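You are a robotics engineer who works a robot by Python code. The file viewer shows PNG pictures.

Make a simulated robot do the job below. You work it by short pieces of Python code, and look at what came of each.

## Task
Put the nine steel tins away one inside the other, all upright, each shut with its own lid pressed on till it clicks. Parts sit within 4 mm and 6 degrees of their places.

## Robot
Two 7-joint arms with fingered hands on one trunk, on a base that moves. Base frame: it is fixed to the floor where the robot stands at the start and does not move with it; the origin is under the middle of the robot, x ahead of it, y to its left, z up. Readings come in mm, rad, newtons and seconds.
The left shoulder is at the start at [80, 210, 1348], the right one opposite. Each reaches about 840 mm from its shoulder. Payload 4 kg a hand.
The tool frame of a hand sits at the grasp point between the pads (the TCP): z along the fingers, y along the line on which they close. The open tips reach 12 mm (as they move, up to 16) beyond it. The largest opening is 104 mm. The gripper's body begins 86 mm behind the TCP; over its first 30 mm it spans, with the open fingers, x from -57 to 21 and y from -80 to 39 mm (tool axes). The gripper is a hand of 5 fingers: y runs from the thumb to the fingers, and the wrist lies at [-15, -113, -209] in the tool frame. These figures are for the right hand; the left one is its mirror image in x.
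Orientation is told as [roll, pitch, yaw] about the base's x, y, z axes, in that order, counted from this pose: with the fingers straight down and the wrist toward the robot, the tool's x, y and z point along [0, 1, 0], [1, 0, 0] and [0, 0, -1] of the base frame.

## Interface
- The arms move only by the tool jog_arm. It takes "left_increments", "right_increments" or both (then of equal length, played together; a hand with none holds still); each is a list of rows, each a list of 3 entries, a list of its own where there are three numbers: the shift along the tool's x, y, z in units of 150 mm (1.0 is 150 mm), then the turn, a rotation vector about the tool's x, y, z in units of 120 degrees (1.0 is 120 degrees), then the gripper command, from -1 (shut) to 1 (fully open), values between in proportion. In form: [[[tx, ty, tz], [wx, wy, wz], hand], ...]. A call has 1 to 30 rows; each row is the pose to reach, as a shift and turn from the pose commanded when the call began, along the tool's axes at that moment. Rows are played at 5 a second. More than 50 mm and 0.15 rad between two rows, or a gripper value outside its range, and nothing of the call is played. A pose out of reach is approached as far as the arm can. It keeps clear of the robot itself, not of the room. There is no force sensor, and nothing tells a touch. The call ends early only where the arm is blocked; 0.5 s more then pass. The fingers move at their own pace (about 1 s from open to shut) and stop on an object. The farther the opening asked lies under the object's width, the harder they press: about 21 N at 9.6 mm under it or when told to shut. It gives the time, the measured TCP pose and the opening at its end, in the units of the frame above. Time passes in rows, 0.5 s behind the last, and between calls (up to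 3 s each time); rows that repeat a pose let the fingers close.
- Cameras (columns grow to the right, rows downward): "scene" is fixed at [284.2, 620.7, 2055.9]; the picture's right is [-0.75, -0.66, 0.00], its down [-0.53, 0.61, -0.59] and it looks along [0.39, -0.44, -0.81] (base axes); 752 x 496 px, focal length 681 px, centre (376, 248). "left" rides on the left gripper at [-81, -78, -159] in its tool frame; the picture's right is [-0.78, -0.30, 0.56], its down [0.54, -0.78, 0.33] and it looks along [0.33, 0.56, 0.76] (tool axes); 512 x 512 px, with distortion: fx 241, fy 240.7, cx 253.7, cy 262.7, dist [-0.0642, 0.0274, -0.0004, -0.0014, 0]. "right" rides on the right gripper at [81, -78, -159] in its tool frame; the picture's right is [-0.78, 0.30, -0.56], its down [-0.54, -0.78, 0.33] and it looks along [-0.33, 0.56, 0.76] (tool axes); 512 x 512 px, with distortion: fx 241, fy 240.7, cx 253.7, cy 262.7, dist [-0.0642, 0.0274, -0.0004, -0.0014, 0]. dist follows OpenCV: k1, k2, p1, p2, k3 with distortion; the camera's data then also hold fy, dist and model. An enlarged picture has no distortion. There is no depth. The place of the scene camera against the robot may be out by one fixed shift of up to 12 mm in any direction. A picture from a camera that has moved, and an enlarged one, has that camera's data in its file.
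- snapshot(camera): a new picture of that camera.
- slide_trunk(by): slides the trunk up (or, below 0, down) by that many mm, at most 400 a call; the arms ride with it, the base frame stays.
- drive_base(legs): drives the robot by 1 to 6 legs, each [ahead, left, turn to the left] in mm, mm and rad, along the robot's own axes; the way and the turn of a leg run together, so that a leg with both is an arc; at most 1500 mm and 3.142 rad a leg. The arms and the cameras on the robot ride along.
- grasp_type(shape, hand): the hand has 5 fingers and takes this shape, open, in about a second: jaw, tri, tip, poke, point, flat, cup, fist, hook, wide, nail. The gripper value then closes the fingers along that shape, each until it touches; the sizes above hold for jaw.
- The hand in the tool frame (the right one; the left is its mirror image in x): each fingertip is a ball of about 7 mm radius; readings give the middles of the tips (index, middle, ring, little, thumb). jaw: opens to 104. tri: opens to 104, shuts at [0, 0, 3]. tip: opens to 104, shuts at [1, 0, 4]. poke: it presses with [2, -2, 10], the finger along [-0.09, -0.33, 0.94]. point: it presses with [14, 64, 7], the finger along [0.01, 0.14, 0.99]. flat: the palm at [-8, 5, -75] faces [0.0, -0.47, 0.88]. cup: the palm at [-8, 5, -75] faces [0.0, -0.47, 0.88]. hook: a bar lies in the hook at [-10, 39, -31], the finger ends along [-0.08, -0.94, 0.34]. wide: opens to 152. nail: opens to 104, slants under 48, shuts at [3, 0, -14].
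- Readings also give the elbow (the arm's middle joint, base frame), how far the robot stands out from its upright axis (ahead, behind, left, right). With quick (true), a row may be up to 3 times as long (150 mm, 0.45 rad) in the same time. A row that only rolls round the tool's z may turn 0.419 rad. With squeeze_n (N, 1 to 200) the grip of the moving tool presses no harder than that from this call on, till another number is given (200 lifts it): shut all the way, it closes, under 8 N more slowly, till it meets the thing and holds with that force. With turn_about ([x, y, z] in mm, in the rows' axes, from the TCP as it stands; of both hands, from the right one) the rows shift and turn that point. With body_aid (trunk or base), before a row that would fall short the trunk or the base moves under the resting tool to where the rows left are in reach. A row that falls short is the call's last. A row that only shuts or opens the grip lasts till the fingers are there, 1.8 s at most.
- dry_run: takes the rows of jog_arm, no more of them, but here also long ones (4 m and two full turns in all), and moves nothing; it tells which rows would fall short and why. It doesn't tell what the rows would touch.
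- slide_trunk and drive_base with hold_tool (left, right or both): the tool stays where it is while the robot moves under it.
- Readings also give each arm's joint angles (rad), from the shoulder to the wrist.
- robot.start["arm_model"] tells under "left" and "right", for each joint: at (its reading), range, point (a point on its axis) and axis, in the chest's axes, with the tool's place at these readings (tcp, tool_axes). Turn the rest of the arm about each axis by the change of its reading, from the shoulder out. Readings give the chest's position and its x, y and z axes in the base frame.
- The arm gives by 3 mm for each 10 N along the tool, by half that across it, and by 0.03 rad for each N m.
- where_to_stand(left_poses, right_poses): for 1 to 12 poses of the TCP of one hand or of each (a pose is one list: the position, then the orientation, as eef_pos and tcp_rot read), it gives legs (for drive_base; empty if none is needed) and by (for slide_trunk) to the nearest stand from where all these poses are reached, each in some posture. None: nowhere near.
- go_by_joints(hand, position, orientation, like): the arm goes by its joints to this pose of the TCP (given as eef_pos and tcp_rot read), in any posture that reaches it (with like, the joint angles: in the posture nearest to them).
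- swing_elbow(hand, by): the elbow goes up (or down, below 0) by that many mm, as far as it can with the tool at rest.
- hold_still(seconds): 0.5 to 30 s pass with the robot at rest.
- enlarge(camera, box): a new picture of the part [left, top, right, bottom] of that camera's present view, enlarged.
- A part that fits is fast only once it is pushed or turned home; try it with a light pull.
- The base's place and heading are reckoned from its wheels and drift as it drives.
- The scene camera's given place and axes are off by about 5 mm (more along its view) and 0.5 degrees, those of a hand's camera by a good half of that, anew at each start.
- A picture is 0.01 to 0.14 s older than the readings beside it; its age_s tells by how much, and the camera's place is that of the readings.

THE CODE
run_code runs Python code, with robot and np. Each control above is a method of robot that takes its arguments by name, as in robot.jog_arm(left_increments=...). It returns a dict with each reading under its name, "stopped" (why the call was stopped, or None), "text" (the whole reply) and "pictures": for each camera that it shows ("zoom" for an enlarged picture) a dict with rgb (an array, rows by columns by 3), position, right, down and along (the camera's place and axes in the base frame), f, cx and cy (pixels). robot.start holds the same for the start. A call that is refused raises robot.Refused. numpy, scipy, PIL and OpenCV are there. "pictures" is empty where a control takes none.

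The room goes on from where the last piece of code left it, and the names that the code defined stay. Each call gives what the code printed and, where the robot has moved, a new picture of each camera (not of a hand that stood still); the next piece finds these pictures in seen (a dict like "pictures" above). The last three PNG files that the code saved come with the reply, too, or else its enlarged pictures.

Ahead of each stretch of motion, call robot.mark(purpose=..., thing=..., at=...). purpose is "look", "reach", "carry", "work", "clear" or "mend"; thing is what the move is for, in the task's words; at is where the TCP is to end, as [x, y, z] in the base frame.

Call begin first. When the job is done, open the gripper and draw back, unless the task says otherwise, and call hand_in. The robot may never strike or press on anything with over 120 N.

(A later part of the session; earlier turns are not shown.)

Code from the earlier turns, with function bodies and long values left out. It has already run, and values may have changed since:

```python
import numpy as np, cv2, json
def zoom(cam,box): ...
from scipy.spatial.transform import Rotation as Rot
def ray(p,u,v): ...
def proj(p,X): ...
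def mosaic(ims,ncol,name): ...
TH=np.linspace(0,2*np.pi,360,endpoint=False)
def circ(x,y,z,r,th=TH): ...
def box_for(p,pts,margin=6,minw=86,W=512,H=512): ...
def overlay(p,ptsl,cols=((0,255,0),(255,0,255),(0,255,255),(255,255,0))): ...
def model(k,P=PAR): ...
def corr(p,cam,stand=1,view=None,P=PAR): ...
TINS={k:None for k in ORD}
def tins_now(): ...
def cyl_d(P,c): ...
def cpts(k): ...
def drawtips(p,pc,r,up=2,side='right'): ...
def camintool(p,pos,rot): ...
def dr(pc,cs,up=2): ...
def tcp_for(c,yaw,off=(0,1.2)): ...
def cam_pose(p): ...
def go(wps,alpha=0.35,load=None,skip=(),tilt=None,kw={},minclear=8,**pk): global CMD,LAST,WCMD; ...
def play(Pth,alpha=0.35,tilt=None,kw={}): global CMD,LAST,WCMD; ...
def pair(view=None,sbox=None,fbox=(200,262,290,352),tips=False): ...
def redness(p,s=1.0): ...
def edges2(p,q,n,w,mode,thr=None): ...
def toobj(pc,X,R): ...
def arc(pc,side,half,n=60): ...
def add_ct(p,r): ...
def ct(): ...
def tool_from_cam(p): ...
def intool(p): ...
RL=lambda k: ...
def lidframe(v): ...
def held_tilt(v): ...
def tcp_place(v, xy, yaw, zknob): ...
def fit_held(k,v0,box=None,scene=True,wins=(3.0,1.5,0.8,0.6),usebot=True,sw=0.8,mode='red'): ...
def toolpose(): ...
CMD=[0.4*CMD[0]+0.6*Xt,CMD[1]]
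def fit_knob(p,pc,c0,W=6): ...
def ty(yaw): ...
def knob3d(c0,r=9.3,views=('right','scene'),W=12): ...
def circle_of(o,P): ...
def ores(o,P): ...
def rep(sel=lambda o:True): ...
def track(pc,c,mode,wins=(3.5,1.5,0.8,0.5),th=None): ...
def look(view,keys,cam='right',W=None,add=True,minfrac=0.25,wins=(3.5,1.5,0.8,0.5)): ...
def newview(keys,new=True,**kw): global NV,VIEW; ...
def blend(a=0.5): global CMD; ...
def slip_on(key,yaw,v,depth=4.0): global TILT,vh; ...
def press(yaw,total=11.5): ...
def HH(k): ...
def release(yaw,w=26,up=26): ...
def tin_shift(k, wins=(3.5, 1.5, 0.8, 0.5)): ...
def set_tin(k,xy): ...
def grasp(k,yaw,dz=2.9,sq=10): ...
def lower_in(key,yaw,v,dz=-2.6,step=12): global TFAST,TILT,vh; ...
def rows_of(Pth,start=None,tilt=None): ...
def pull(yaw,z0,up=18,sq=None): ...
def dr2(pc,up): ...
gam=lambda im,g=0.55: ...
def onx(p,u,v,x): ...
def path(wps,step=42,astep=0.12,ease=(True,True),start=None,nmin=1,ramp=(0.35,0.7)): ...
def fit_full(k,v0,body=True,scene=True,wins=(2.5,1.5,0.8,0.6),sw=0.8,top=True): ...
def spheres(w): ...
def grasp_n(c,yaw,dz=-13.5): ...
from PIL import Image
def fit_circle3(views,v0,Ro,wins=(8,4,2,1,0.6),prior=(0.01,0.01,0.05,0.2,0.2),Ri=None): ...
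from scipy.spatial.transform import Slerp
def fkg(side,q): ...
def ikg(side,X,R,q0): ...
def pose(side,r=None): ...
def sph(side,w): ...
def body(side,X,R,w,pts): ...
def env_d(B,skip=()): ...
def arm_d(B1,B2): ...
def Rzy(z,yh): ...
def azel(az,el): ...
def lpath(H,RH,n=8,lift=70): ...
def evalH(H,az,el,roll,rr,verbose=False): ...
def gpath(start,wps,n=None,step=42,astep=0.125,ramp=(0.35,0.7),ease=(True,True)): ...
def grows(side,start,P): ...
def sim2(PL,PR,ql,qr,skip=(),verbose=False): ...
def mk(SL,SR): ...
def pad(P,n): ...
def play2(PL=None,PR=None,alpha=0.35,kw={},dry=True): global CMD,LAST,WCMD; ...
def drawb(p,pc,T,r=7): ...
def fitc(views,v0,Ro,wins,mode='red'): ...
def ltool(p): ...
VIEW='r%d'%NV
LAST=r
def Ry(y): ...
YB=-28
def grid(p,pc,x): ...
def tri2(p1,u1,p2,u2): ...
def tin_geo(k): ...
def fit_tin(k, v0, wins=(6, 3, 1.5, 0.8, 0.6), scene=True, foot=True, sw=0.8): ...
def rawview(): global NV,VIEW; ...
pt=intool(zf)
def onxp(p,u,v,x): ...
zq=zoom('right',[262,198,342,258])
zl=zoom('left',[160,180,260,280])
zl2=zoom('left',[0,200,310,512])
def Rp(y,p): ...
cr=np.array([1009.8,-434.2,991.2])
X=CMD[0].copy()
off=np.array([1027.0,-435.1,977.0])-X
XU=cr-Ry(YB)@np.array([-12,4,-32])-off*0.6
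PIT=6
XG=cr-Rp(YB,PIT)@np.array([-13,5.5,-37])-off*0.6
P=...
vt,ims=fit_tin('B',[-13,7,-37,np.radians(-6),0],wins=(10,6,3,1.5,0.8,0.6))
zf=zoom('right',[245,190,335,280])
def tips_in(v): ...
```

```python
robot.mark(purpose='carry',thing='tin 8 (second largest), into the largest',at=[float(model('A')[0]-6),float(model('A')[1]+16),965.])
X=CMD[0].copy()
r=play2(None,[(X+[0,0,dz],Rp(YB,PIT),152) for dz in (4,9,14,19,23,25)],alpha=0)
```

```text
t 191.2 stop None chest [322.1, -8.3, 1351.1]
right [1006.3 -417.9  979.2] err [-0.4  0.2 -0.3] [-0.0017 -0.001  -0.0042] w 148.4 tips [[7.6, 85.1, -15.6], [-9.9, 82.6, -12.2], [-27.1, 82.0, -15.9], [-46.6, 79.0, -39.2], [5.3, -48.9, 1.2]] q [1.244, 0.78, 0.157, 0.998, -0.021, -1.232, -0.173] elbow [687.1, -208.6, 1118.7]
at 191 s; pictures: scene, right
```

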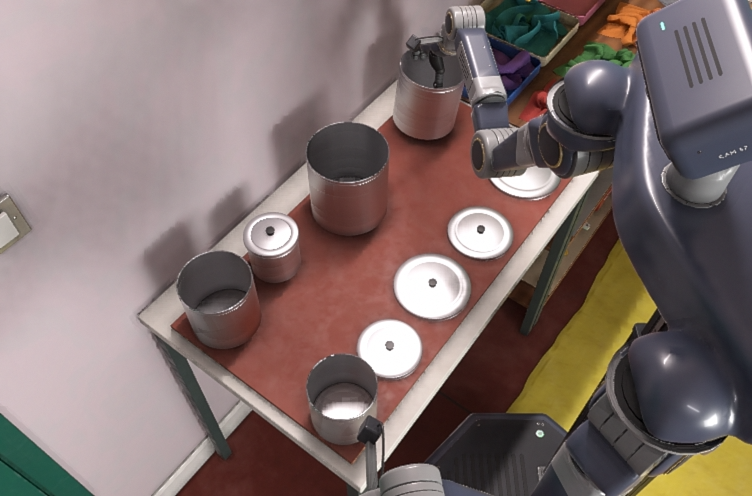

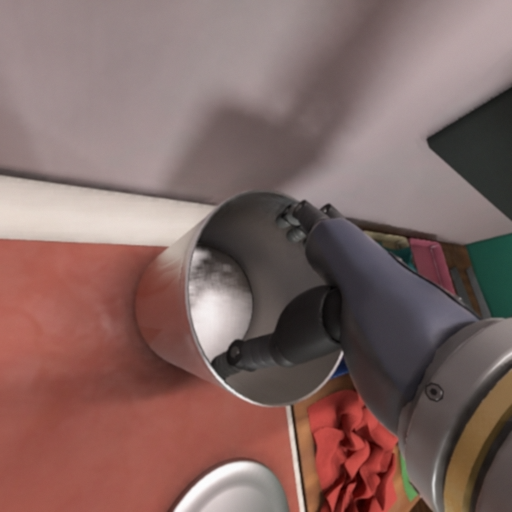

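```python
rawview()
vt2,ims=fit_tin('B',vt,wins=(12,8,4,2,1,0.6))
zf=zoom('right',[245,190,335,280])
mosaic(ims+[(255*(zf['rgb']/255.)**0.6).astype(np.uint8)],3,'m1.png'); tips_in(vt2)
```

```text
tool [1007.7 -417.   979.2] read [1006.3, -417.9, 979.2] cmd [1006.7 -418.1  979.5]
  inliers ['85/100', '48/48']
  inliers ['72/119', '50/50']
rim centre in tool [ -8.17  13.31 -28.48] tilt deg [-7.2   4.26] scene shift [-0.2 -1.  -1.4] | world rim [1018.1 -431.8 1006.1] foot [1026.8 -423.   845. ] axis deg [-3.1 -3.1]
tips: depth [-22.9 -24.7 -19.6   5.2 -22.6] r [71.  66.8 69.6 76.7 66.5]
at 191 s; pictures: m1.png
```

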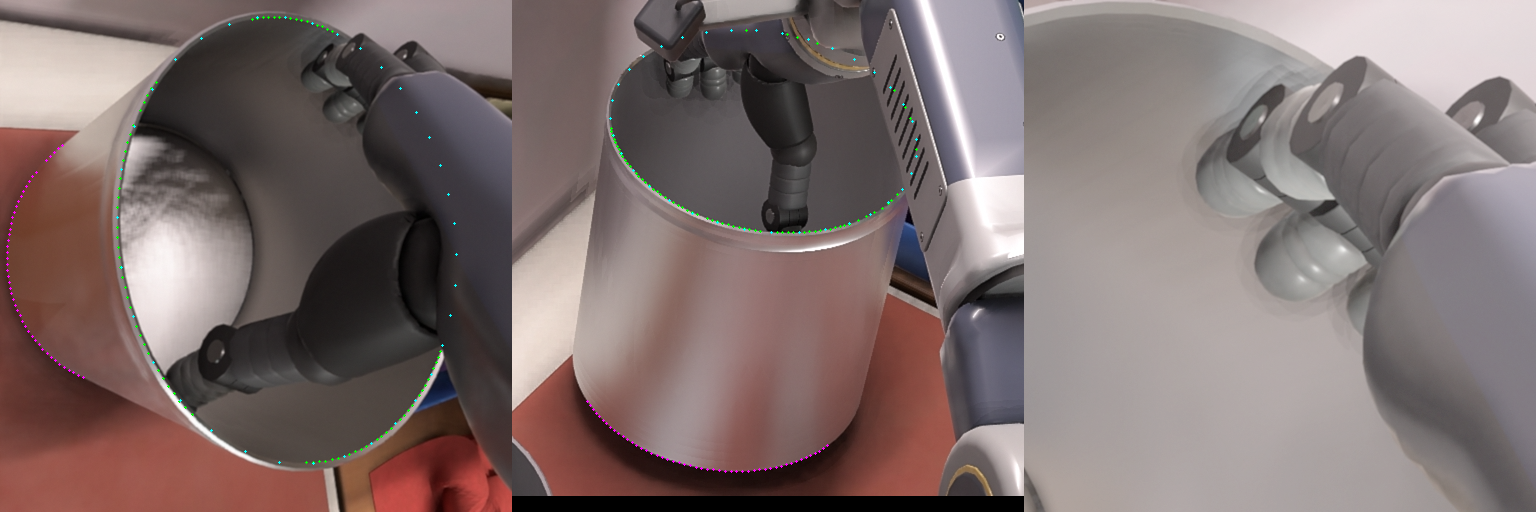

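```python
r=robot.hold_still(seconds=2.0); LAST=r; print(r['time_s'],r['right_fingertips'],r['right_width'])
seen['right']=robot.snapshot(camera='right')['pictures']['right']; seen['scene']=robot.snapshot(camera='scene')['pictures']['scene']
rawview()
vt3,ims=fit_tin('B',vt2,wins=(6,4,2,1,0.6))
mosaic(ims,2,'m1.png'); tips_in(vt3)
```

```text
193.2 [[7.3, 83.7, -16.2], [-10.9, 82.0, -12.3], [-27.5, 82.0, -16.0], [-46.6, 79.0, -39.2], [2.8, -49.3, 2.3]] 148.3
tool [1007.7 -417.   978.9] read [1006.3, -417.9, 978.9] cmd [1006.7 -418.1  979.5]
  inliers ['84/100', '46/46']
  inliers ['64/113', '50/50']
rim centre in tool [-10.34  13.5  -28.44] tilt deg [-7.07  4.23] scene shift [-0.3 -1.1 -1.4] | world rim [1017.2 -433.9 1005.8] foot [1025.6 -424.9  844.6] axis deg [-3.  -3.2]
tips: depth [-22.  -24.4 -19.5   5.3 -23.7] r [70.  66.  69.  75.4 67.1]
at 193 s; pictures: scene, m1.png
```

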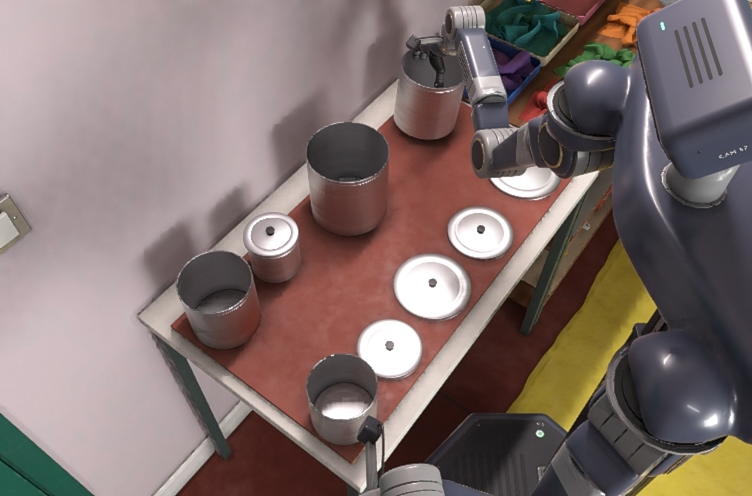

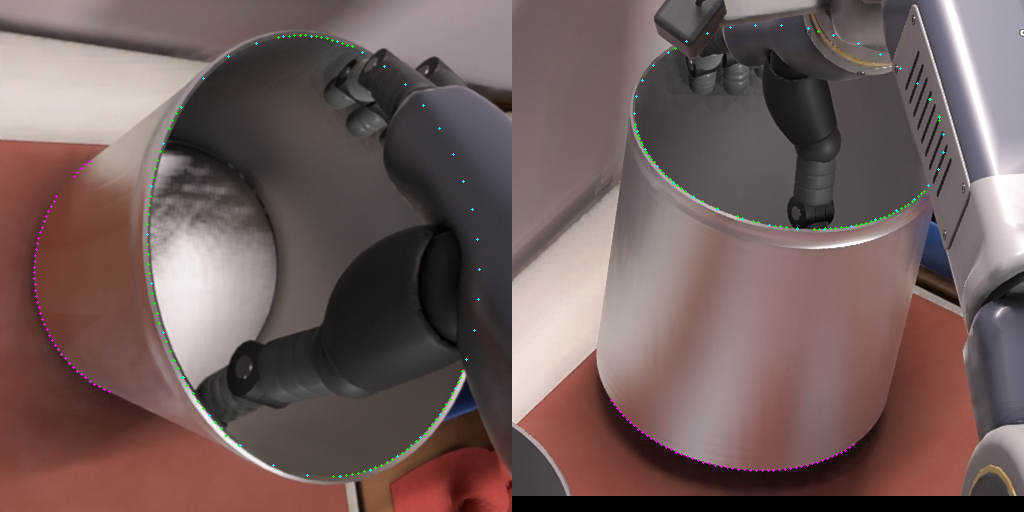

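```python
cA=model('A'); YA=-12; HB=tin_geo('B')[1]; TINS.pop('B',None)
def place_tin(v,xy,yaw,zrim):
    R=Ry(yaw)@held_tilt(v); return np.array([xy[0],xy[1],zrim])-R@np.array(v[:3]),R
XA,RA=place_tin(vt3,cA,YA,cA[2]+12+HB); print(XA)
X=CMD[0]; RM=Slerp([0,1],Rot.from_matrix([CMD[1],RA]))
P=gpath((X,CMD[1],152),[(np.array([1002,-400,1070.]),RM(0.4).as_matrix(),152),(np.array([990,-290,XA[2]+4]),RM(0.75).as_matrix(),152),(XA,RA,152)],step=36,ramp=(0.2,0.45,0.75))
def load_clear(P,v,k,skip=()):
    ri,H_=tin_geo(k); X0,R0_=lidframe(v); Q=np.concatenate([circ(0,0,z,ri+2.8,TH[::10]) for z in np.linspace(-H_,0,5)])@R0_.T+X0; out=[]
    for X,R,w in P:
        W=Q@R.T+X; out.append(min([(round(cyl_d(W,c).min()),kk) for kk,c in tins_now().items() if kk not in skip]+[(round(W[:,2].min()-829.6),'mat')]))
    return out
print(len(P),load_clear(P,vt3,'B'))
print(robot.dry_run(right_increments=grows('right',CMD,P))['text'])
qq=np.array(LAST['right_joint angles'])
for p in P[::2]+[P[-1]]:
    qq,e,pts,m=ikg('right',p[0],p[1],qq); print(qq.round(2),round(e,1),round(m,2),pts[3].round())
```

```text
[ 965.31733803  -85.49088964 1157.01848183]
16 [(17, 'mat'), (33, 'mat'), (59, 'mat'), (94, 'mat'), (126, 'mat'), (113, 'A'), (86, 'A'), (57, 'A'), (27, 'A'), (16, 'A'), (16, 'A'), (15, 'A'), (14, 'A'), (13, 'A'), (12, 'A'), (12, 'A')]
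every row is in reach
right fingertips at the last pose, as now bent (base frame): [[1050.0, -95.0, 1163.0], [1044.0, -113.0, 1161.0], [1042.0, -129.0, 1166.0], [1037.0, -145.0, 1190.0], [918.0, -72.0, 1161.0]]
[ 1.25  0.79  0.16  1.01 -0.02 -1.26 -0.18] 0.0 0.62 [ 692. -210. 1122.]
[ 1.25  0.83  0.14  1.09 -0.   -1.38 -0.23] 0.0 0.62 [ 700. -215. 1130.]
[ 1.22  0.89  0.12  1.23  0.   -1.58 -0.25] 0.0 0.42 [ 714. -217. 1143.]
[ 1.15  0.93  0.08  1.37 -0.01 -1.76 -0.21] 0.0 0.25 [ 727. -206. 1151.]
[ 1.04  0.9   0.04  1.52 -0.04 -1.88 -0.12] 0.0 0.13 [ 731. -183. 1146.]
[ 0.91  0.85 -0.01  1.63 -0.08 -1.95 -0.01] 0.0 0.06 [ 727. -155. 1134.]
[ 0.78  0.82 -0.07  1.69 -0.13 -2.    0.12] 0.0 0.01 [ 724. -127. 1128.]
[ 0.58  0.81  0.04  1.7  -0.27 -2.01  0.12] 0.0 0.0 [ 720.  -85. 1126.]
[ 0.56  0.81  0.05  1.7  -0.29 -2.01  0.12] 0.0 0.0 [ 719.  -79. 1126.]
at 193 s; pictures: scene
```

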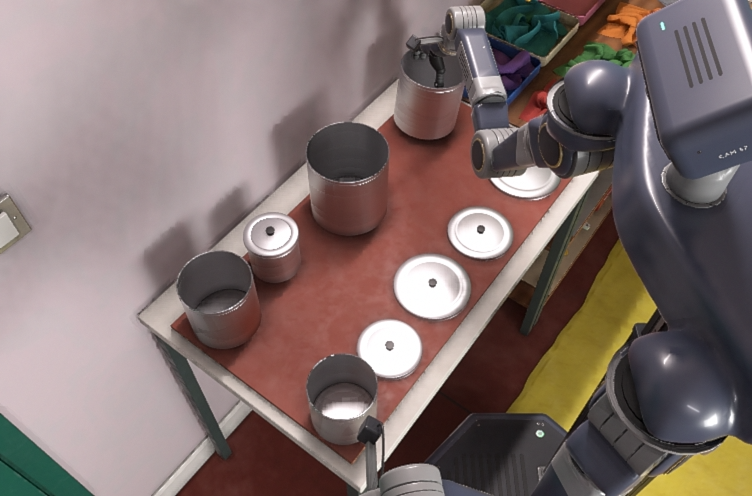

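```python
for YA in (-12,0,10,20):
    XA,RA=place_tin(vt3,cA,YA,cA[2]+11+HB); q,e,pts,m=ikg('right',XA,RA,np.array([0.8,0.8,-0.05,1.7,0,-1.9,0])); print(YA,q.round(2),round(m,3))
YA=6; XA,RA=place_tin(vt3,cA,YA,cA[2]+11+HB)
RM=Slerp([0,1],Rot.from_matrix([CMD[1],RA]))
P=gpath((CMD[0],CMD[1],152),[(np.array([1002,-400,1070.]),RM(0.3).as_matrix(),152),(np.array([990,-290,XA[2]+8]),RM(0.65).as_matrix(),152),(XA,RA,152)],step=36,ramp=(0.2,0.45,0.75))
lc=load_clear(P,vt3,'B'); print(len(P),lc)
if min(lc)[0]>=9: r=play2(None,P,alpha=0.3)
```

```text
-12 [ 0.57  0.81  0.03  1.7  -0.28 -2.01  0.13] 0.0
0 [ 0.73  0.8  -0.1   1.73 -0.03 -2.    0.04] 0.005
10 [ 0.77  0.79 -0.09  1.73  0.08 -1.99 -0.11] 0.015
20 [ 0.81  0.8  -0.07  1.72  0.19 -1.99 -0.27] 0.017
16 [(17, 'mat'), (33, 'mat'), (59, 'mat'), (93, 'mat'), (125, 'mat'), (111, 'A'), (85, 'A'), (58, 'A'), (29, 'A'), (20, 'A'), (19, 'A'), (17, 'A'), (15, 'A'), (13, 'A'), (12, 'A'), (11, 'A')]
t 196.8 stop None chest [321.1, -6.8, 1350.3]
right [ 962.7  -90.8 1154.7] err [ 0.2 -0.2 -1.3] [ 0.0043 -0.0018 -0.0026] w 148.4 tips [[5.9, 82.7, -14.4], [-10.6, 80.9, -12.5], [-26.6, 83.4, -16.1], [-46.3, 78.5, -38.2], [4.0, -50.2, 1.4]] q [0.75, 0.789, -0.086, 1.737, 0.03, -1.993, -0.054] elbow [712.0, -122.7, 1123.1]
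at 197 s; pictures: scene, right
```

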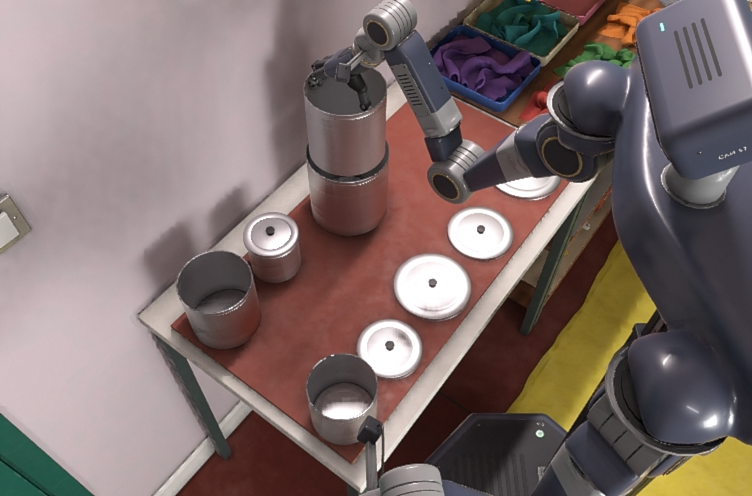

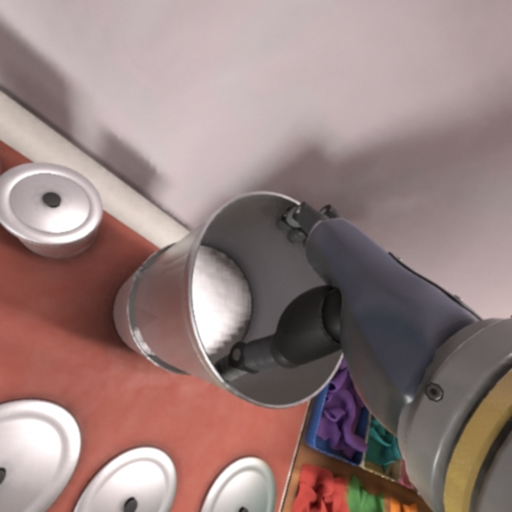

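```python
ims=newview(['Ek'] if False else ['C'])
vt,ims2=fit_tin('B',vt3,wins=(6,4,2,1,0.6)); tips_in(vt); print(model('A').round(1))
Xt,Rt=toolpose(); zs2=zoom('scene',[290,95,410,245]); ps2=corr(zs2,'scene')
mosaic(ims+ims2+[overlay(ps2,[proj(ps2,circ(*model('A'),TH[::6]))])[:,120:632]],2,'m1.png')
```

```text
r55 C 0 shift [0. 0.] dropped

r55 [0. 0. 0. 0. 0. 0.] tool [ 962.7  -90.5 1155.6] read [962.7, -90.8, 1154.7] cmd [ 962.5  -90.7 1155.6] knob z 850.96
  inliers ['97/117', '45/46']
  inliers ['96/139', '50/50']
rim centre in tool [-10.12  13.17 -28.19] tilt deg [-6.54  4.77] scene shift [-0.4 -0.1 -0.3] | world rim [ 980.   -97.  1182.6] foot [ 978.4  -95.  1021. ] axis deg [ 0.6 -0.7]
tips: depth [-22.9 -23.2 -18.6   5.5 -23.3] r [69.  65.5 70.7 75.1 67.5]
[ 980.2  -97.1 1010.6   85.5]
at 197 s; pictures: m1.png
```

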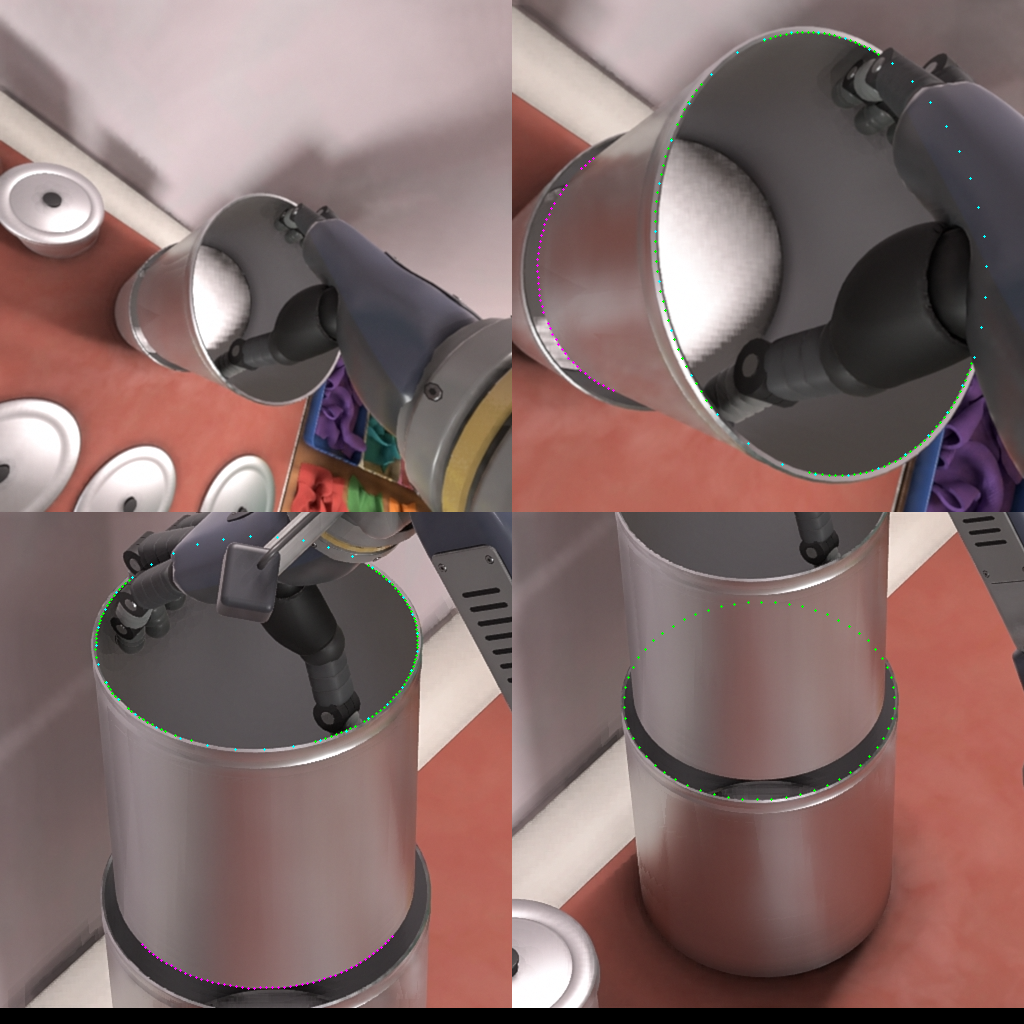

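```python
zB=cA[2]-16.5
X1,R1=place_tin(vt,cA,YA,cA[2]+HB-2); X2,R2=place_tin(vt,cA[:2]+[-1.2,0.5],YA,zB+30)
P=gpath((CMD[0],CMD[1],152),[(X1+[0,0,6],R1,152),(X1-[0,0,20],R1,152),(X2,R2,152)],step=26,ramp=(0.2,0.45,0.75),astep=0.03)
print([p[0].round(1) for p in P])
r=play2(None,P,alpha=0.2)
```

```text
[array([ 962.8,  -90.8, 1154. ]), array([ 963.1,  -91.1, 1146. ]), array([ 963.1,  -91.1, 1127.8]), array([ 963.1,  -91. , 1103.6]), array([ 962.9,  -91. , 1079.3]), array([ 962.7,  -90.9, 1055.1]), array([ 962.4,  -90.8, 1030.8]), array([ 962.2,  -90.7, 1012.6]), array([ 962. ,  -90.6, 1001.7]), array([961.9, -90.6, 996.9])]
t 199.3 stop None chest [320.8, -6.7, 1350.3]
right [963.3 -89.9 996.7] err [ 1.4  0.7 -0.2] [-0.0023 -0.0012  0.0003] w 147.9 tips [[5.9, 82.7, -14.4], [-11.4, 82.2, -12.6], [-26.6, 83.4, -16.1], [-46.3, 78.5, -38.2], [2.6, -50.2, 2.1]] q [0.752, 0.394, -0.096, 1.651, -0.016, -1.504, -0.066] elbow [609.9, -115.5, 1064.1]
at 199 s; pictures: scene, right
```

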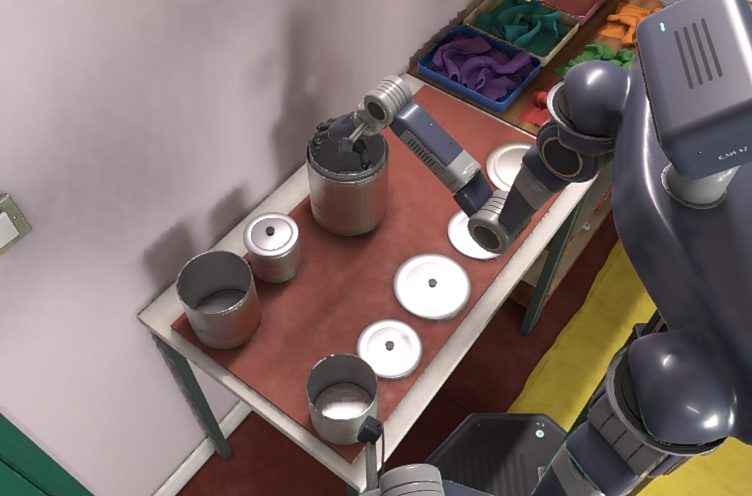

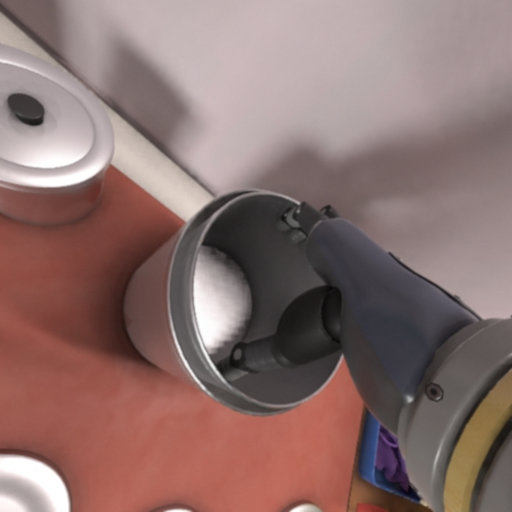

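```python
ims=newview(['b','c','A'])
vt,ims2=fit_tin('B',vt,wins=(3,2,1,0.6),foot=False); tips_in(vt); print(model('A').round(1))
Xt,Rt=toolpose(); tw=np.array(LAST['right_fingertips'])@Rt.T+Xt; print((tw-model('A')[:3]).round(1),np.hypot(*(tw-model('A')[:3])[:,:2].T).round(1))
zs2=zoom('scene',[296,96,400,190]); ps2=corr(zs2,'scene')
mosaic(ims[2:]+ims2+[drawb(zs2,ps2,tw)[:,120:632]],2,'m1.png')
```

```text
r56 b 0 shift [0. 0.] dropped
  r56 c 0 shift [0. 0.] dropped
  r56 A 68 shift [1.  1.7] OK
r56A:0.22mm
r56 [-0.6175 -1.3951 -0.1022 -0.0009  0.001  -0.0015] tool [962.5 -91.  996.1] read [963.3, -89.9, 996.7] cmd [962.2 -90.4 996.8] knob z 850.86
  inliers ['91/117', '0/0']
  inliers ['119/129', '0/0']
rim centre in tool [-10.69  13.51 -28.1 ] tilt deg [-6.43  4.88] scene shift [ 0.5 -0.1 -0.8] | world rim [ 979.9  -97.5 1023.3] foot [979.5 -97.8 861.7] axis deg [0.1 0.1]
tips: depth [-22.7 -23.  -18.3   5.8 -23.9] r [68.8 66.6 70.3 74.6 67.7]
[ 980.2  -97.1 1010.5   85.5]
[[ 64.9  21.4 -10.2]
 [ 66.1   4.  -10.4]
 [ 69.3 -10.6  -5.8]
 [ 68.9 -28.4  18.4]
 [-67.8   3.6 -11. ]] [68.4 66.2 70.1 74.5 67.9]
at 199 s; pictures: m1.png
```

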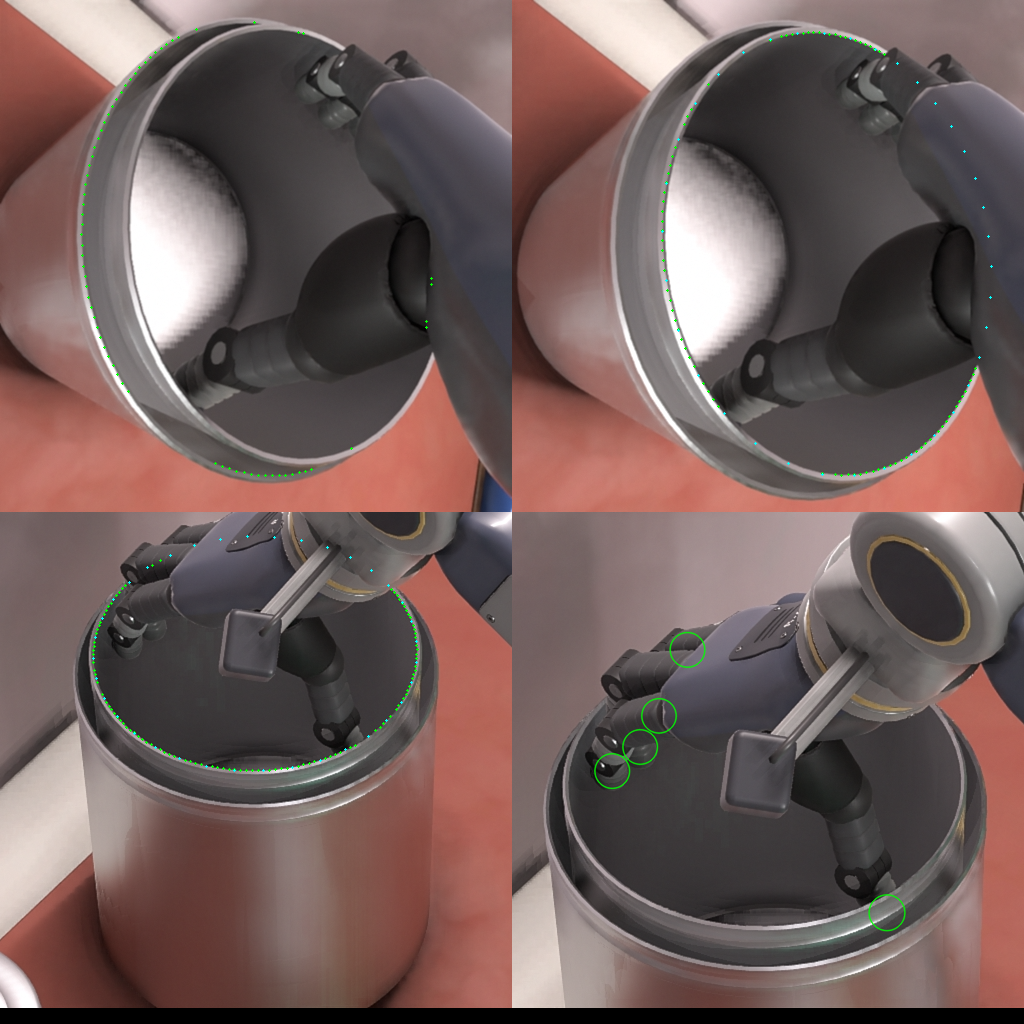

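```python
blend(0.4); cA=model('A')
X2,R2=place_tin(vt,cA[:2],YA,cA[2]-18.2); X=CMD[0]
P=[(X+(X2-X)*a+np.array([-1,0.4,0])*np.sin(np.pi*a),R2,152) for a in (0.1,0.3,0.53,0.73,0.87,0.95,1)]
r=play2(None,P,alpha=0)
```

```text
t 201.2 stop None chest [320.4, -7.6, 1350.1]
right [963.2 -90.2 968.2] err [0.4 0.3 3.1] [ 0.0029 -0.0039 -0.0012] w 148.0 tips [[5.9, 82.7, -14.4], [-11.4, 81.5, -12.5], [-27.3, 82.4, -17.6], [-46.3, 78.5, -38.2], [1.7, -50.1, 2.5]] q [0.75, 0.347, -0.093, 1.602, -0.019, -1.403, -0.066] elbow [599.7, -115.9, 1060.6]
at 201 s; pictures: scene, right
```

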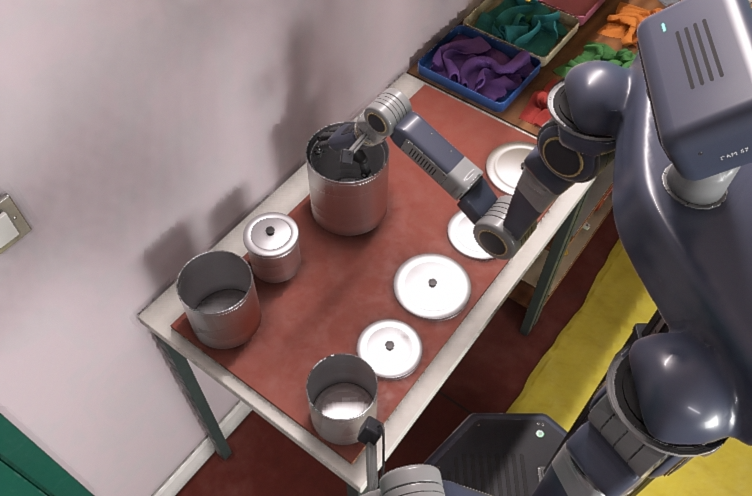

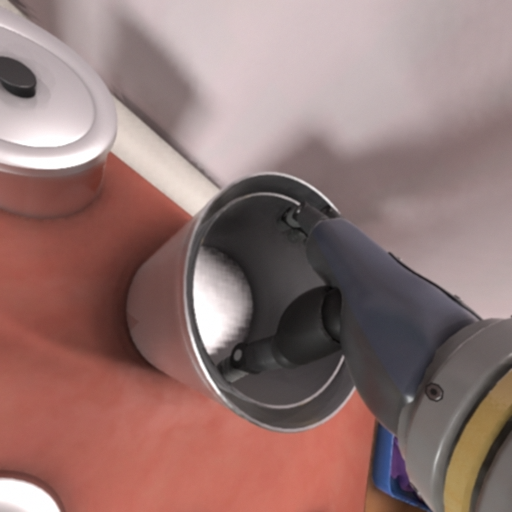

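```python
ims=newview(['A'])
vt,ims2=fit_tin('B',vt,wins=(3,2,1,0.6),foot=False); tips_in(vt); print(model('A').round(1))
mosaic(ims+ims2,3,'m1.png')
```

```text
r57 A 68 shift [ 0.7 -0.1] OK
r57A:0.14mm
r57 [-0.577   0.228   0.2763 -0.      0.0003 -0.0003] tool [963.2 -91.4 966.6] read [963.2, -90.2, 968.2] cmd [962.8 -90.5 965.1] knob z 850.85
  inliers ['86/88', '0/0']
  inliers ['76/90', '0/0']
rim centre in tool [-11.65  13.57 -28.11] tilt deg [-6.2   4.77] scene shift [ 1.1  0.  -1.2] | world rim [980.7 -98.9 993.9] foot [980.5 -98.9 832.4] axis deg [0. 0.]
tips: depth [-22.5 -22.8 -16.5   5.9 -24.6] r [69.1 65.9 69.4 74.1 67.6]
[ 980.2  -97.1 1010.5   85.5]
at 201 s; pictures: m1.png
```

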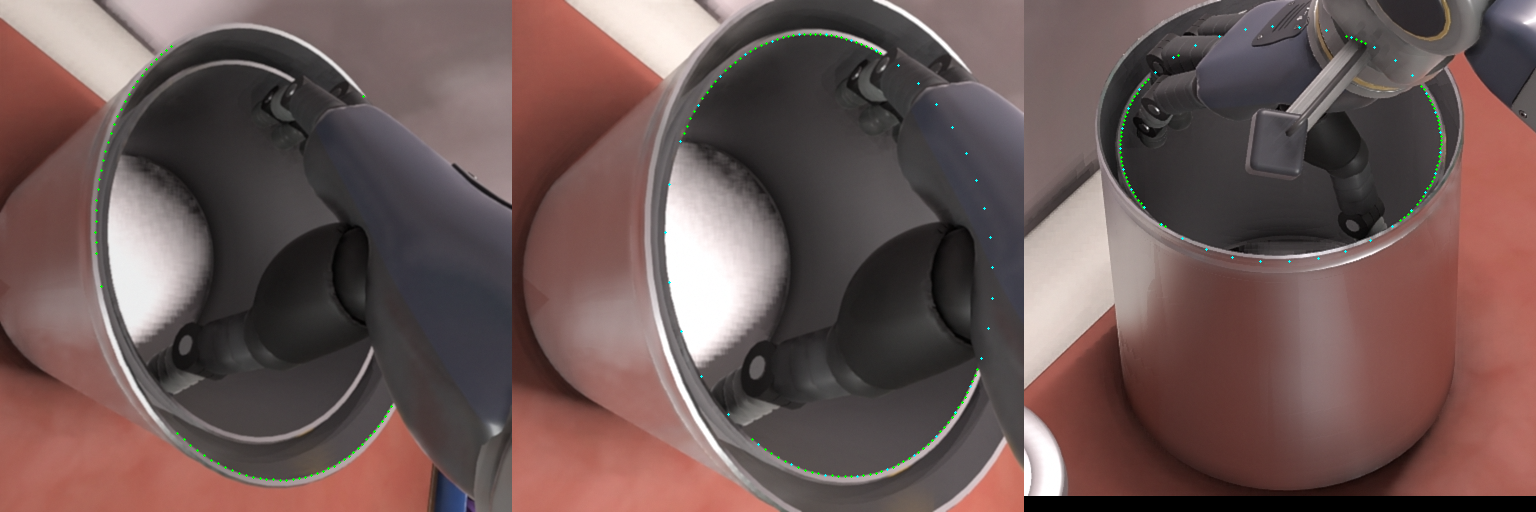

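```python
def release_in(corr_xy,w0,w1,dpitch,Tt1,up=62,wend=None,n=4):
    Xt,Rt=toolpose(); X0=np.array([CMD[0][0]+corr_xy[0],CMD[0][1]+corr_xy[1],Xt[2]+0.2]); R0c=CMD[1]; T0=np.array(LAST['right_fingertips'][4]); Tw=X0+R0c@T0
    P=[(X0,R0c,w0)]
    for a in np.linspace(0,1,n+1)[1:]:
        R=R0c@Rot.from_euler('x',dpitch*a,degrees=True).as_matrix(); P.append((Tw-R@(T0+(np.array(Tt1)-T0)*a),R,w0+(w1-w0)*a))
    X,R,_=P[-1]; wend=wend or w1-22
    P+=[(X+[0,0,0.3],R,w1-11),(X+[0,0,1.5],R,wend),(X+[0,0,6],R,wend),(X+[0,0,up*0.35],R,wend),(X+[0,0,up*0.7],R,wend),(X+[0,0,up],R,wend)]
    return P
P=release_in((-0.5,1.5),152,120,-6.8,[1,-66,-1.5],up=66)
for p in P: print(p[0].round(1),p[2])
robot.mark(purpose='clear',thing='tin 8, set inside the largest',at=[float(a) for a in P[-1][0]])
r=play2(None,P,alpha=0.3)
```

```text
[962.3 -89.  966.8] 152
[966.2 -88.4 966.9] 144.0
[970.1 -87.8 967.3] 136.0
[974.1 -87.1 967.9] 128.0
[978.  -86.4 968.7] 120.0
[978.  -86.4 969. ] 109
[978.  -86.4 970.2] 98
[978.  -86.4 974.7] 98
[978.  -86.4 991.8] 98
[ 978.   -86.4 1014.9] 98
[ 978.   -86.4 1034.7] 98
t 205.4 stop None chest [320.8, -7.6, 1350.0]
right [ 977.6  -86.4 1036. ] err [-0.4  0.   1.3] [-0.0011  0.001  -0.    ] w 94.0 tips [[6.9, 55.8, 3.1], [-10.5, 55.6, 4.4], [-28.2, 56.6, -0.6], [-43.2, 54.6, -17.9], [0.1, -57.0, 2.1]] q [0.74, 0.419, -0.082, 1.726, -0.007, -1.487, -0.072] elbow [616.2, -116.9, 1065.2]
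at 205 s; pictures: scene, right
```

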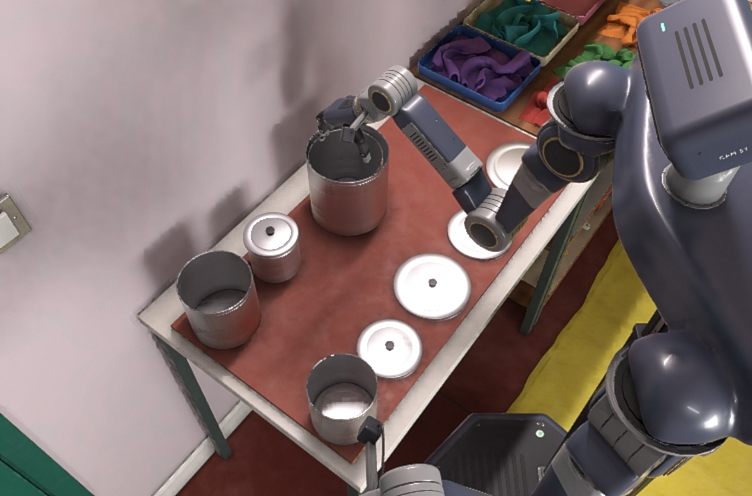

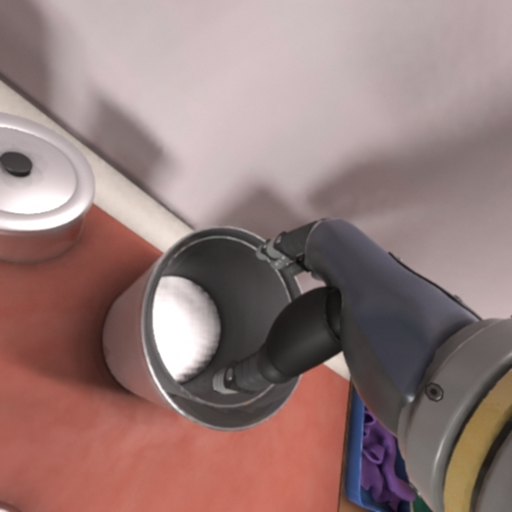

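```python
ims=newview(['A'])
def inner_xy(k,zr,c0,cams=('right','scene'),wins=(4,2,1,0.6)):
    ri=model(k)[3]; out=[]; ims=[]
    for cam in cams:
        pic=corr(seen[cam],cam,1,VIEW if cam=='right' else None)
        p=zoom(cam,box_for(pic,circ(c0[0],c0[1],zr+8,ri+14),6,*((86,512,512) if cam!='scene' else (84,752,496))))
        pc=corr(p,cam,1,VIEW if cam=='right' else None); pts,c,fr=track(pc,[c0[0],c0[1],zr,ri],'rim',wins)
        ptsA,cA_,frA=track(pc,model('A'),'rim',(2,1,0.6))
        print(cam,k,c[:2].round(1),round(fr,2),'| A',cA_[:2].round(1),round(frA,2),'| offset',(c-cA_)[:2].round(1)); out.append((c-cA_)[:2])
        im=overlay(pc,[pts,ptsA]); ims.append(im[:,120:632] if cam=='scene' else im)
    return out,ims
o,ims=inner_xy('B',993.7,model('A')); mosaic(ims,2,'m1.png')
```

```text
r58 A 106 shift [-0.2  0.2] OK
r58A:0.07mm
r58 [ 0.1955 -0.2959 -0.4603  0.0003 -0.     -0.0001] tool [ 977.5  -85.7 1036. ] read [977.6, -86.4, 1036.0] cmd [ 977.9  -86.4 1035.1] knob z 850.84
right B [986.1 -95.9] 0.34 | A [980.2 -97.1] 0.6 | offset [5.9 1.2]
scene B [985.8 -96.6] 0.61 | A [980.  -96.8] 0.77 | offset [5.8 0.2]
at 205 s; pictures: m1.png
```

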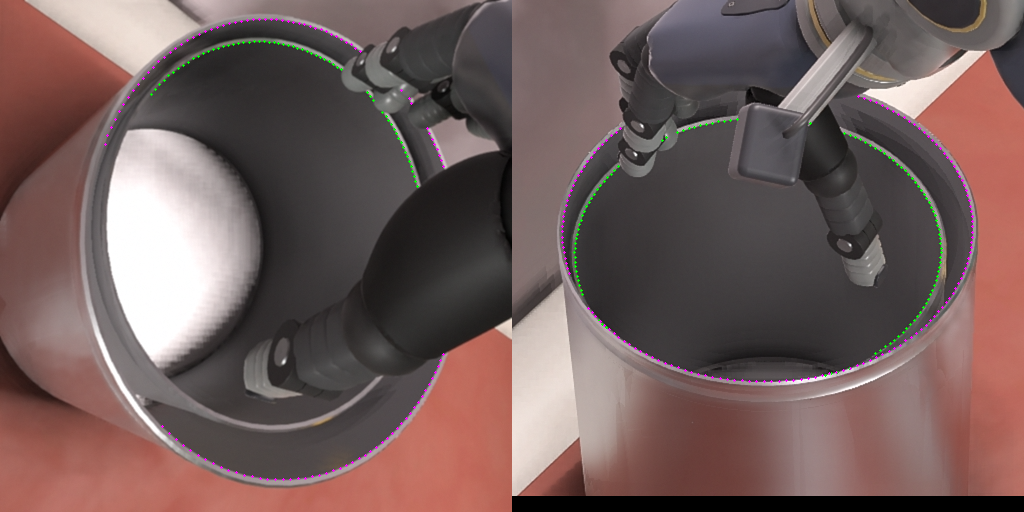

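```python
blend(0.5); Rn=Ry(YA); Tt=np.array([0.1,-57,2.1]); d=np.array([5.85,0.7]); u=d/np.linalg.norm(d); cb=cA[:2]+d
def at_thumb(xy,z): return np.array([xy[0],xy[1],z])-Rn@Tt
Xa=at_thumb(cb-u*64.0,994-22); Xb=at_thumb(cA[:2]-u*68.0,994-22)
robot.mark(purpose='mend',thing='tin 8, off centre in the largest: nudge it to the middle',at=[float(a) for a in Xb])
P=gpath((CMD[0],CMD[1],98),[(Xa+[0,0,40],Rn,98),(Xa,Rn,98)],step=20,ramp=(0.4,0.75))
P+=[(Xa+(Xb-Xa)*a,Rn,98) for a in (0.25,0.5,0.72,0.9,1)]
print(Xa,Xb)
r=play2(None,P,alpha=0)
```

```text
[979.1747168  -98.10911789 974.1       ] [969.35304905 -99.28436019 974.1       ]
t 207.9 stop None chest [320.7, -7.0, 1350.1]
right [969.9 -97.5 974.2] err [0.5 1.8 0.1] [ 0.0025 -0.0048  0.0003] w 96.5 tips [[6.9, 55.8, 3.1], [-10.5, 55.6, 4.4], [-28.2, 56.6, -0.6], [-43.2, 54.6, -17.9], [0.2, -56.1, 2.1]] q [0.785, 0.291, -0.026, 1.656, 0.094, -1.297, -0.131] elbow [578.7, -113.9, 1054.7]
at 208 s; pictures: scene, right
```

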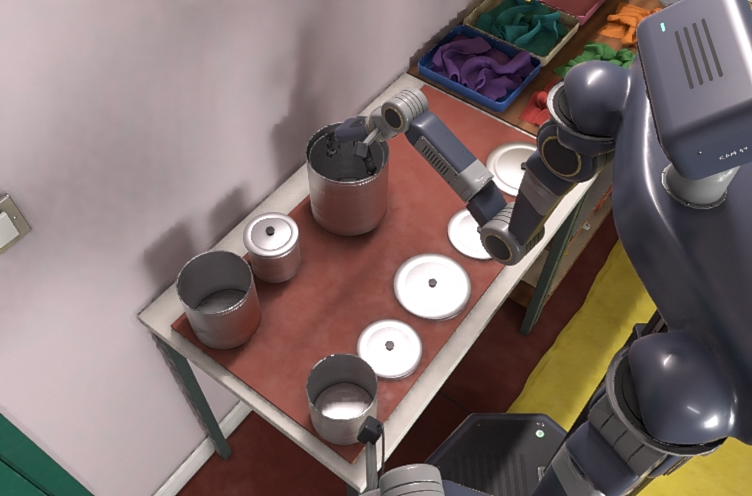

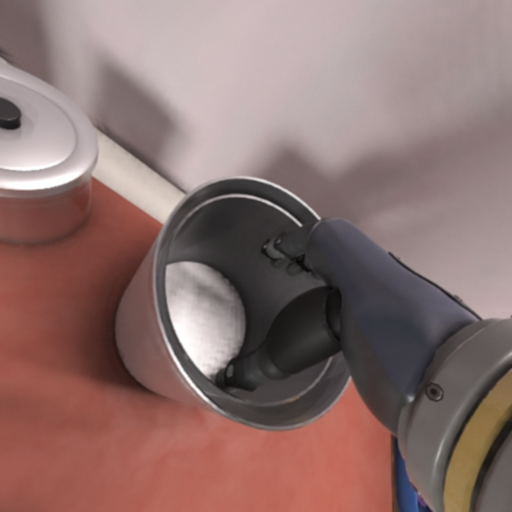

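```python
ims=newview(['A'])
o,ims=inner_xy('B',993.7,model('A')); mosaic(ims,2,'m1.png')
```

```text
r59 A 98 shift [0.1 0.7] OK
r59A:0.06mm
r59 [-0.041  -0.571  -0.1058 -0.0004  0.     -0.0005] tool [970.1 -99.2 974.9] read [969.9, -97.5, 974.2] cmd [969.4 -99.3 974.1] knob z 850.84
right B [983.3 -95.5] 0.32 | A [980.2 -97. ] 0.54 | offset [3.1 1.5]
scene B [982.8 -96.6] 0.39 | A [980.  -96.8] 0.76 | offset [2.9 0.2]
at 208 s; pictures: m1.png
```

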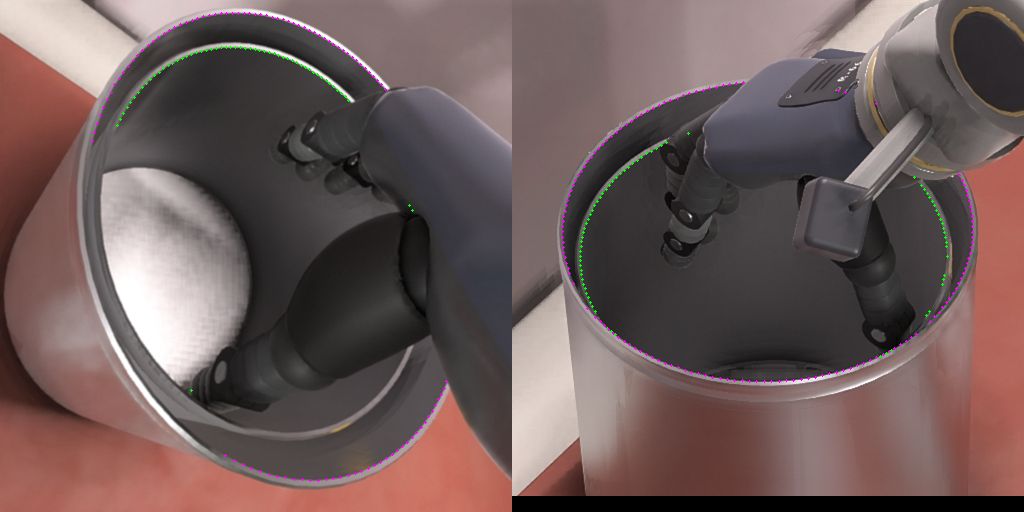

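```python
p=zoom('right',[150,245,270,400]); pc=corr(p,'right',1,VIEW)
ims=[]
for (cx,cy) in ((983.2,-96.2),(986.1,-96.0)):
    ims.append(overlay(pc,[proj(pc,circ(cx,cy,835.2,77,TH[::3]))]))
mosaic([cv2.resize(i,None,fx=1.5,fy=1.5) for i in ims],2,'m1.png')
v_,im=fit_tin('B',[2,13,-19,0,0],wins=(2,1,0.6),foot=False)
```

```text
inliers ['90/93', '0/0']
  inliers ['76/92', '0/0']
rim centre in tool [  2.51  12.15 -20.12] tilt deg [ 0.25 -0.12] scene shift [ 0.3 -0.4 -0.6] | world rim [981.8 -95.5 995.1] foot [982.1 -95.6 833.6] axis deg [-0.1  0.1]
at 208 s; pictures: m1.png
```

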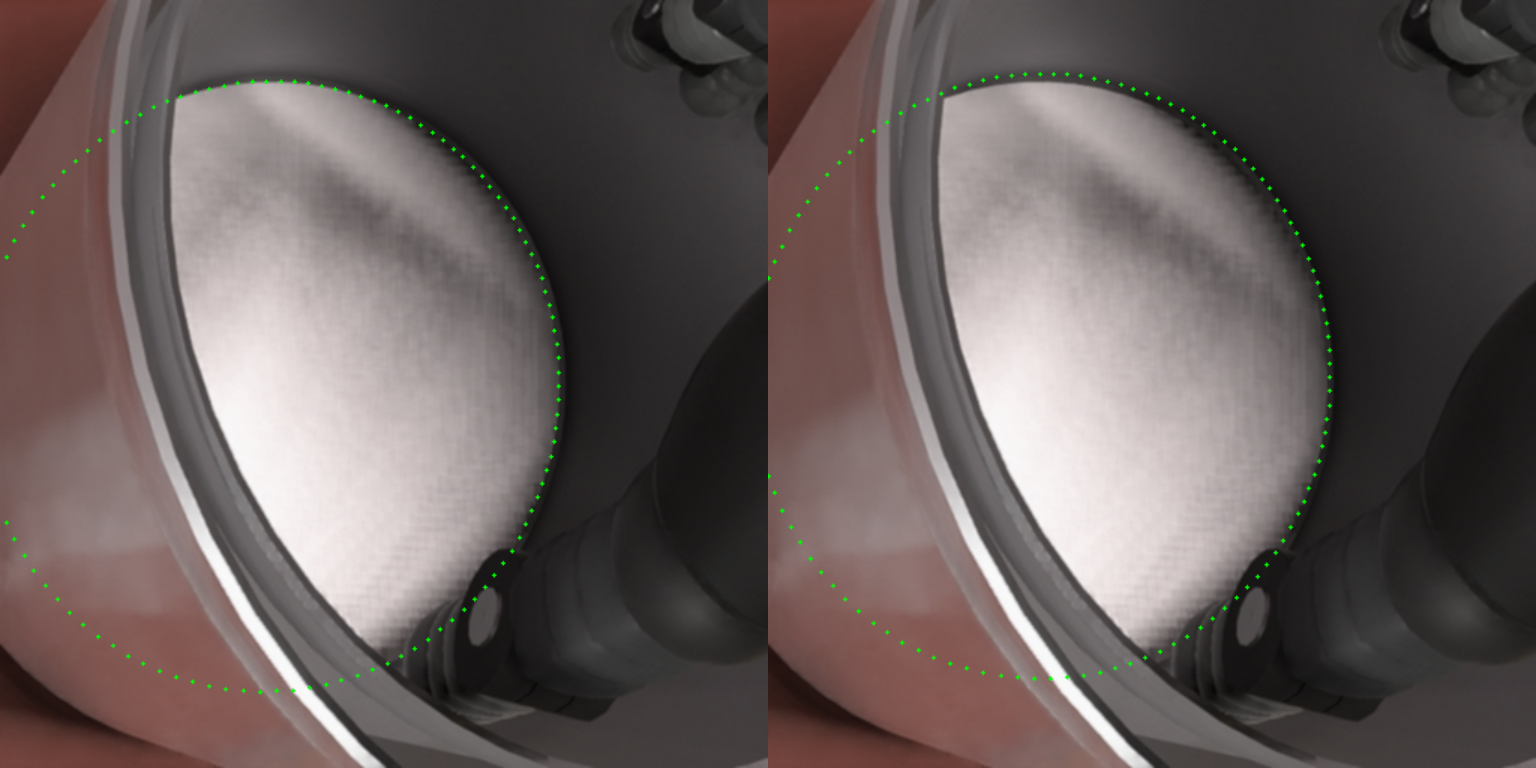

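```python
X=CMD[0].copy(); Xb=X+[-2.1,-1.3,0]
P=[(X+(Xb-X)*a,Rn,98) for a in (0.5,0.9,1,1)]+[(Xb+[4,0.6,1],Rn,98)]
r=play2(None,P,alpha=0)
cC=model('C'); YC=35; RC=Rp(YC,PIT)
def at_tin(c,yaw,off,z): return np.array([c[0],c[1],z])-Ry(yaw)@np.array([off[0],off[1],0])
XC=at_tin(cC,YC,(-13,5.5),cC[2]+27)
X=CMD[0].copy()
P=gpath((X,CMD[1],98),[(X+[4,3,30],Rn,90),(X+[6,12,66],Rn,84),(np.array([972,60,1062.]),Rp(18,3),78),(XC+[3,-50,38],Rp(32,5.5),78),(XC,RC,78)],step=44,ramp=(0.3,0.6))
out=[]
for p in P:
    S=sph('right',p[2]); W=S[:,:3]@p[1].T+p[0]; out.append(env_d(np.c_[W,S[:,3]])[:2])
print([(p[0].round().tolist(),o) for p,o in zip(P,out)])
robot.mark(purpose='reach',thing='tin 7, from inside',at=[float(XC[0]),float(XC[1]),float(cC[2]-33)])
```

```text
t 209.3 stop None chest [320.5, -7.0, 1350.1]
right [ 971.  -100.   975.1] err [-0.3 -0.   0. ] [ 0.0025 -0.0048  0.0003] w 95.3 tips [[6.9, 55.8, 3.1], [-10.5, 55.6, 4.4], [-28.2, 56.6, -0.6], [-43.2, 54.6, -17.9], [0.4, -56.6, 1.7]] q [0.785, 0.298, -0.024, 1.651, 0.098, -1.3, -0.134] elbow [582.0, -119.7, 1058.0]
[([973.0, -99.0, 988.0], (-34, 'A')), ([976.0, -96.0, 1014.0], (-8, 'A')), ([977.0, -75.0, 1048.0], (26, 'A')), ([976.0, -32.0, 1056.0], (35, 'A')), ([974.0, 11.0, 1060.0], (40, 'A')), ([972.0, 55.0, 1062.0], (66, 'A')), ([969.0, 99.0, 1061.0], (101, 'A')), ([965.0, 142.0, 1057.0], (90, 'C')), ([961.0, 185.0, 1050.0], (66, 'C')), ([956.0, 227.0, 1041.0], (56, 'C')), ([954.0, 267.0, 1025.0], (39, 'C')), ([952.0, 287.0, 1008.0], (21, 'C')), ([952.0, 296.0, 999.0], (12, 'C'))]
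at 209 s; pictures: scene
```

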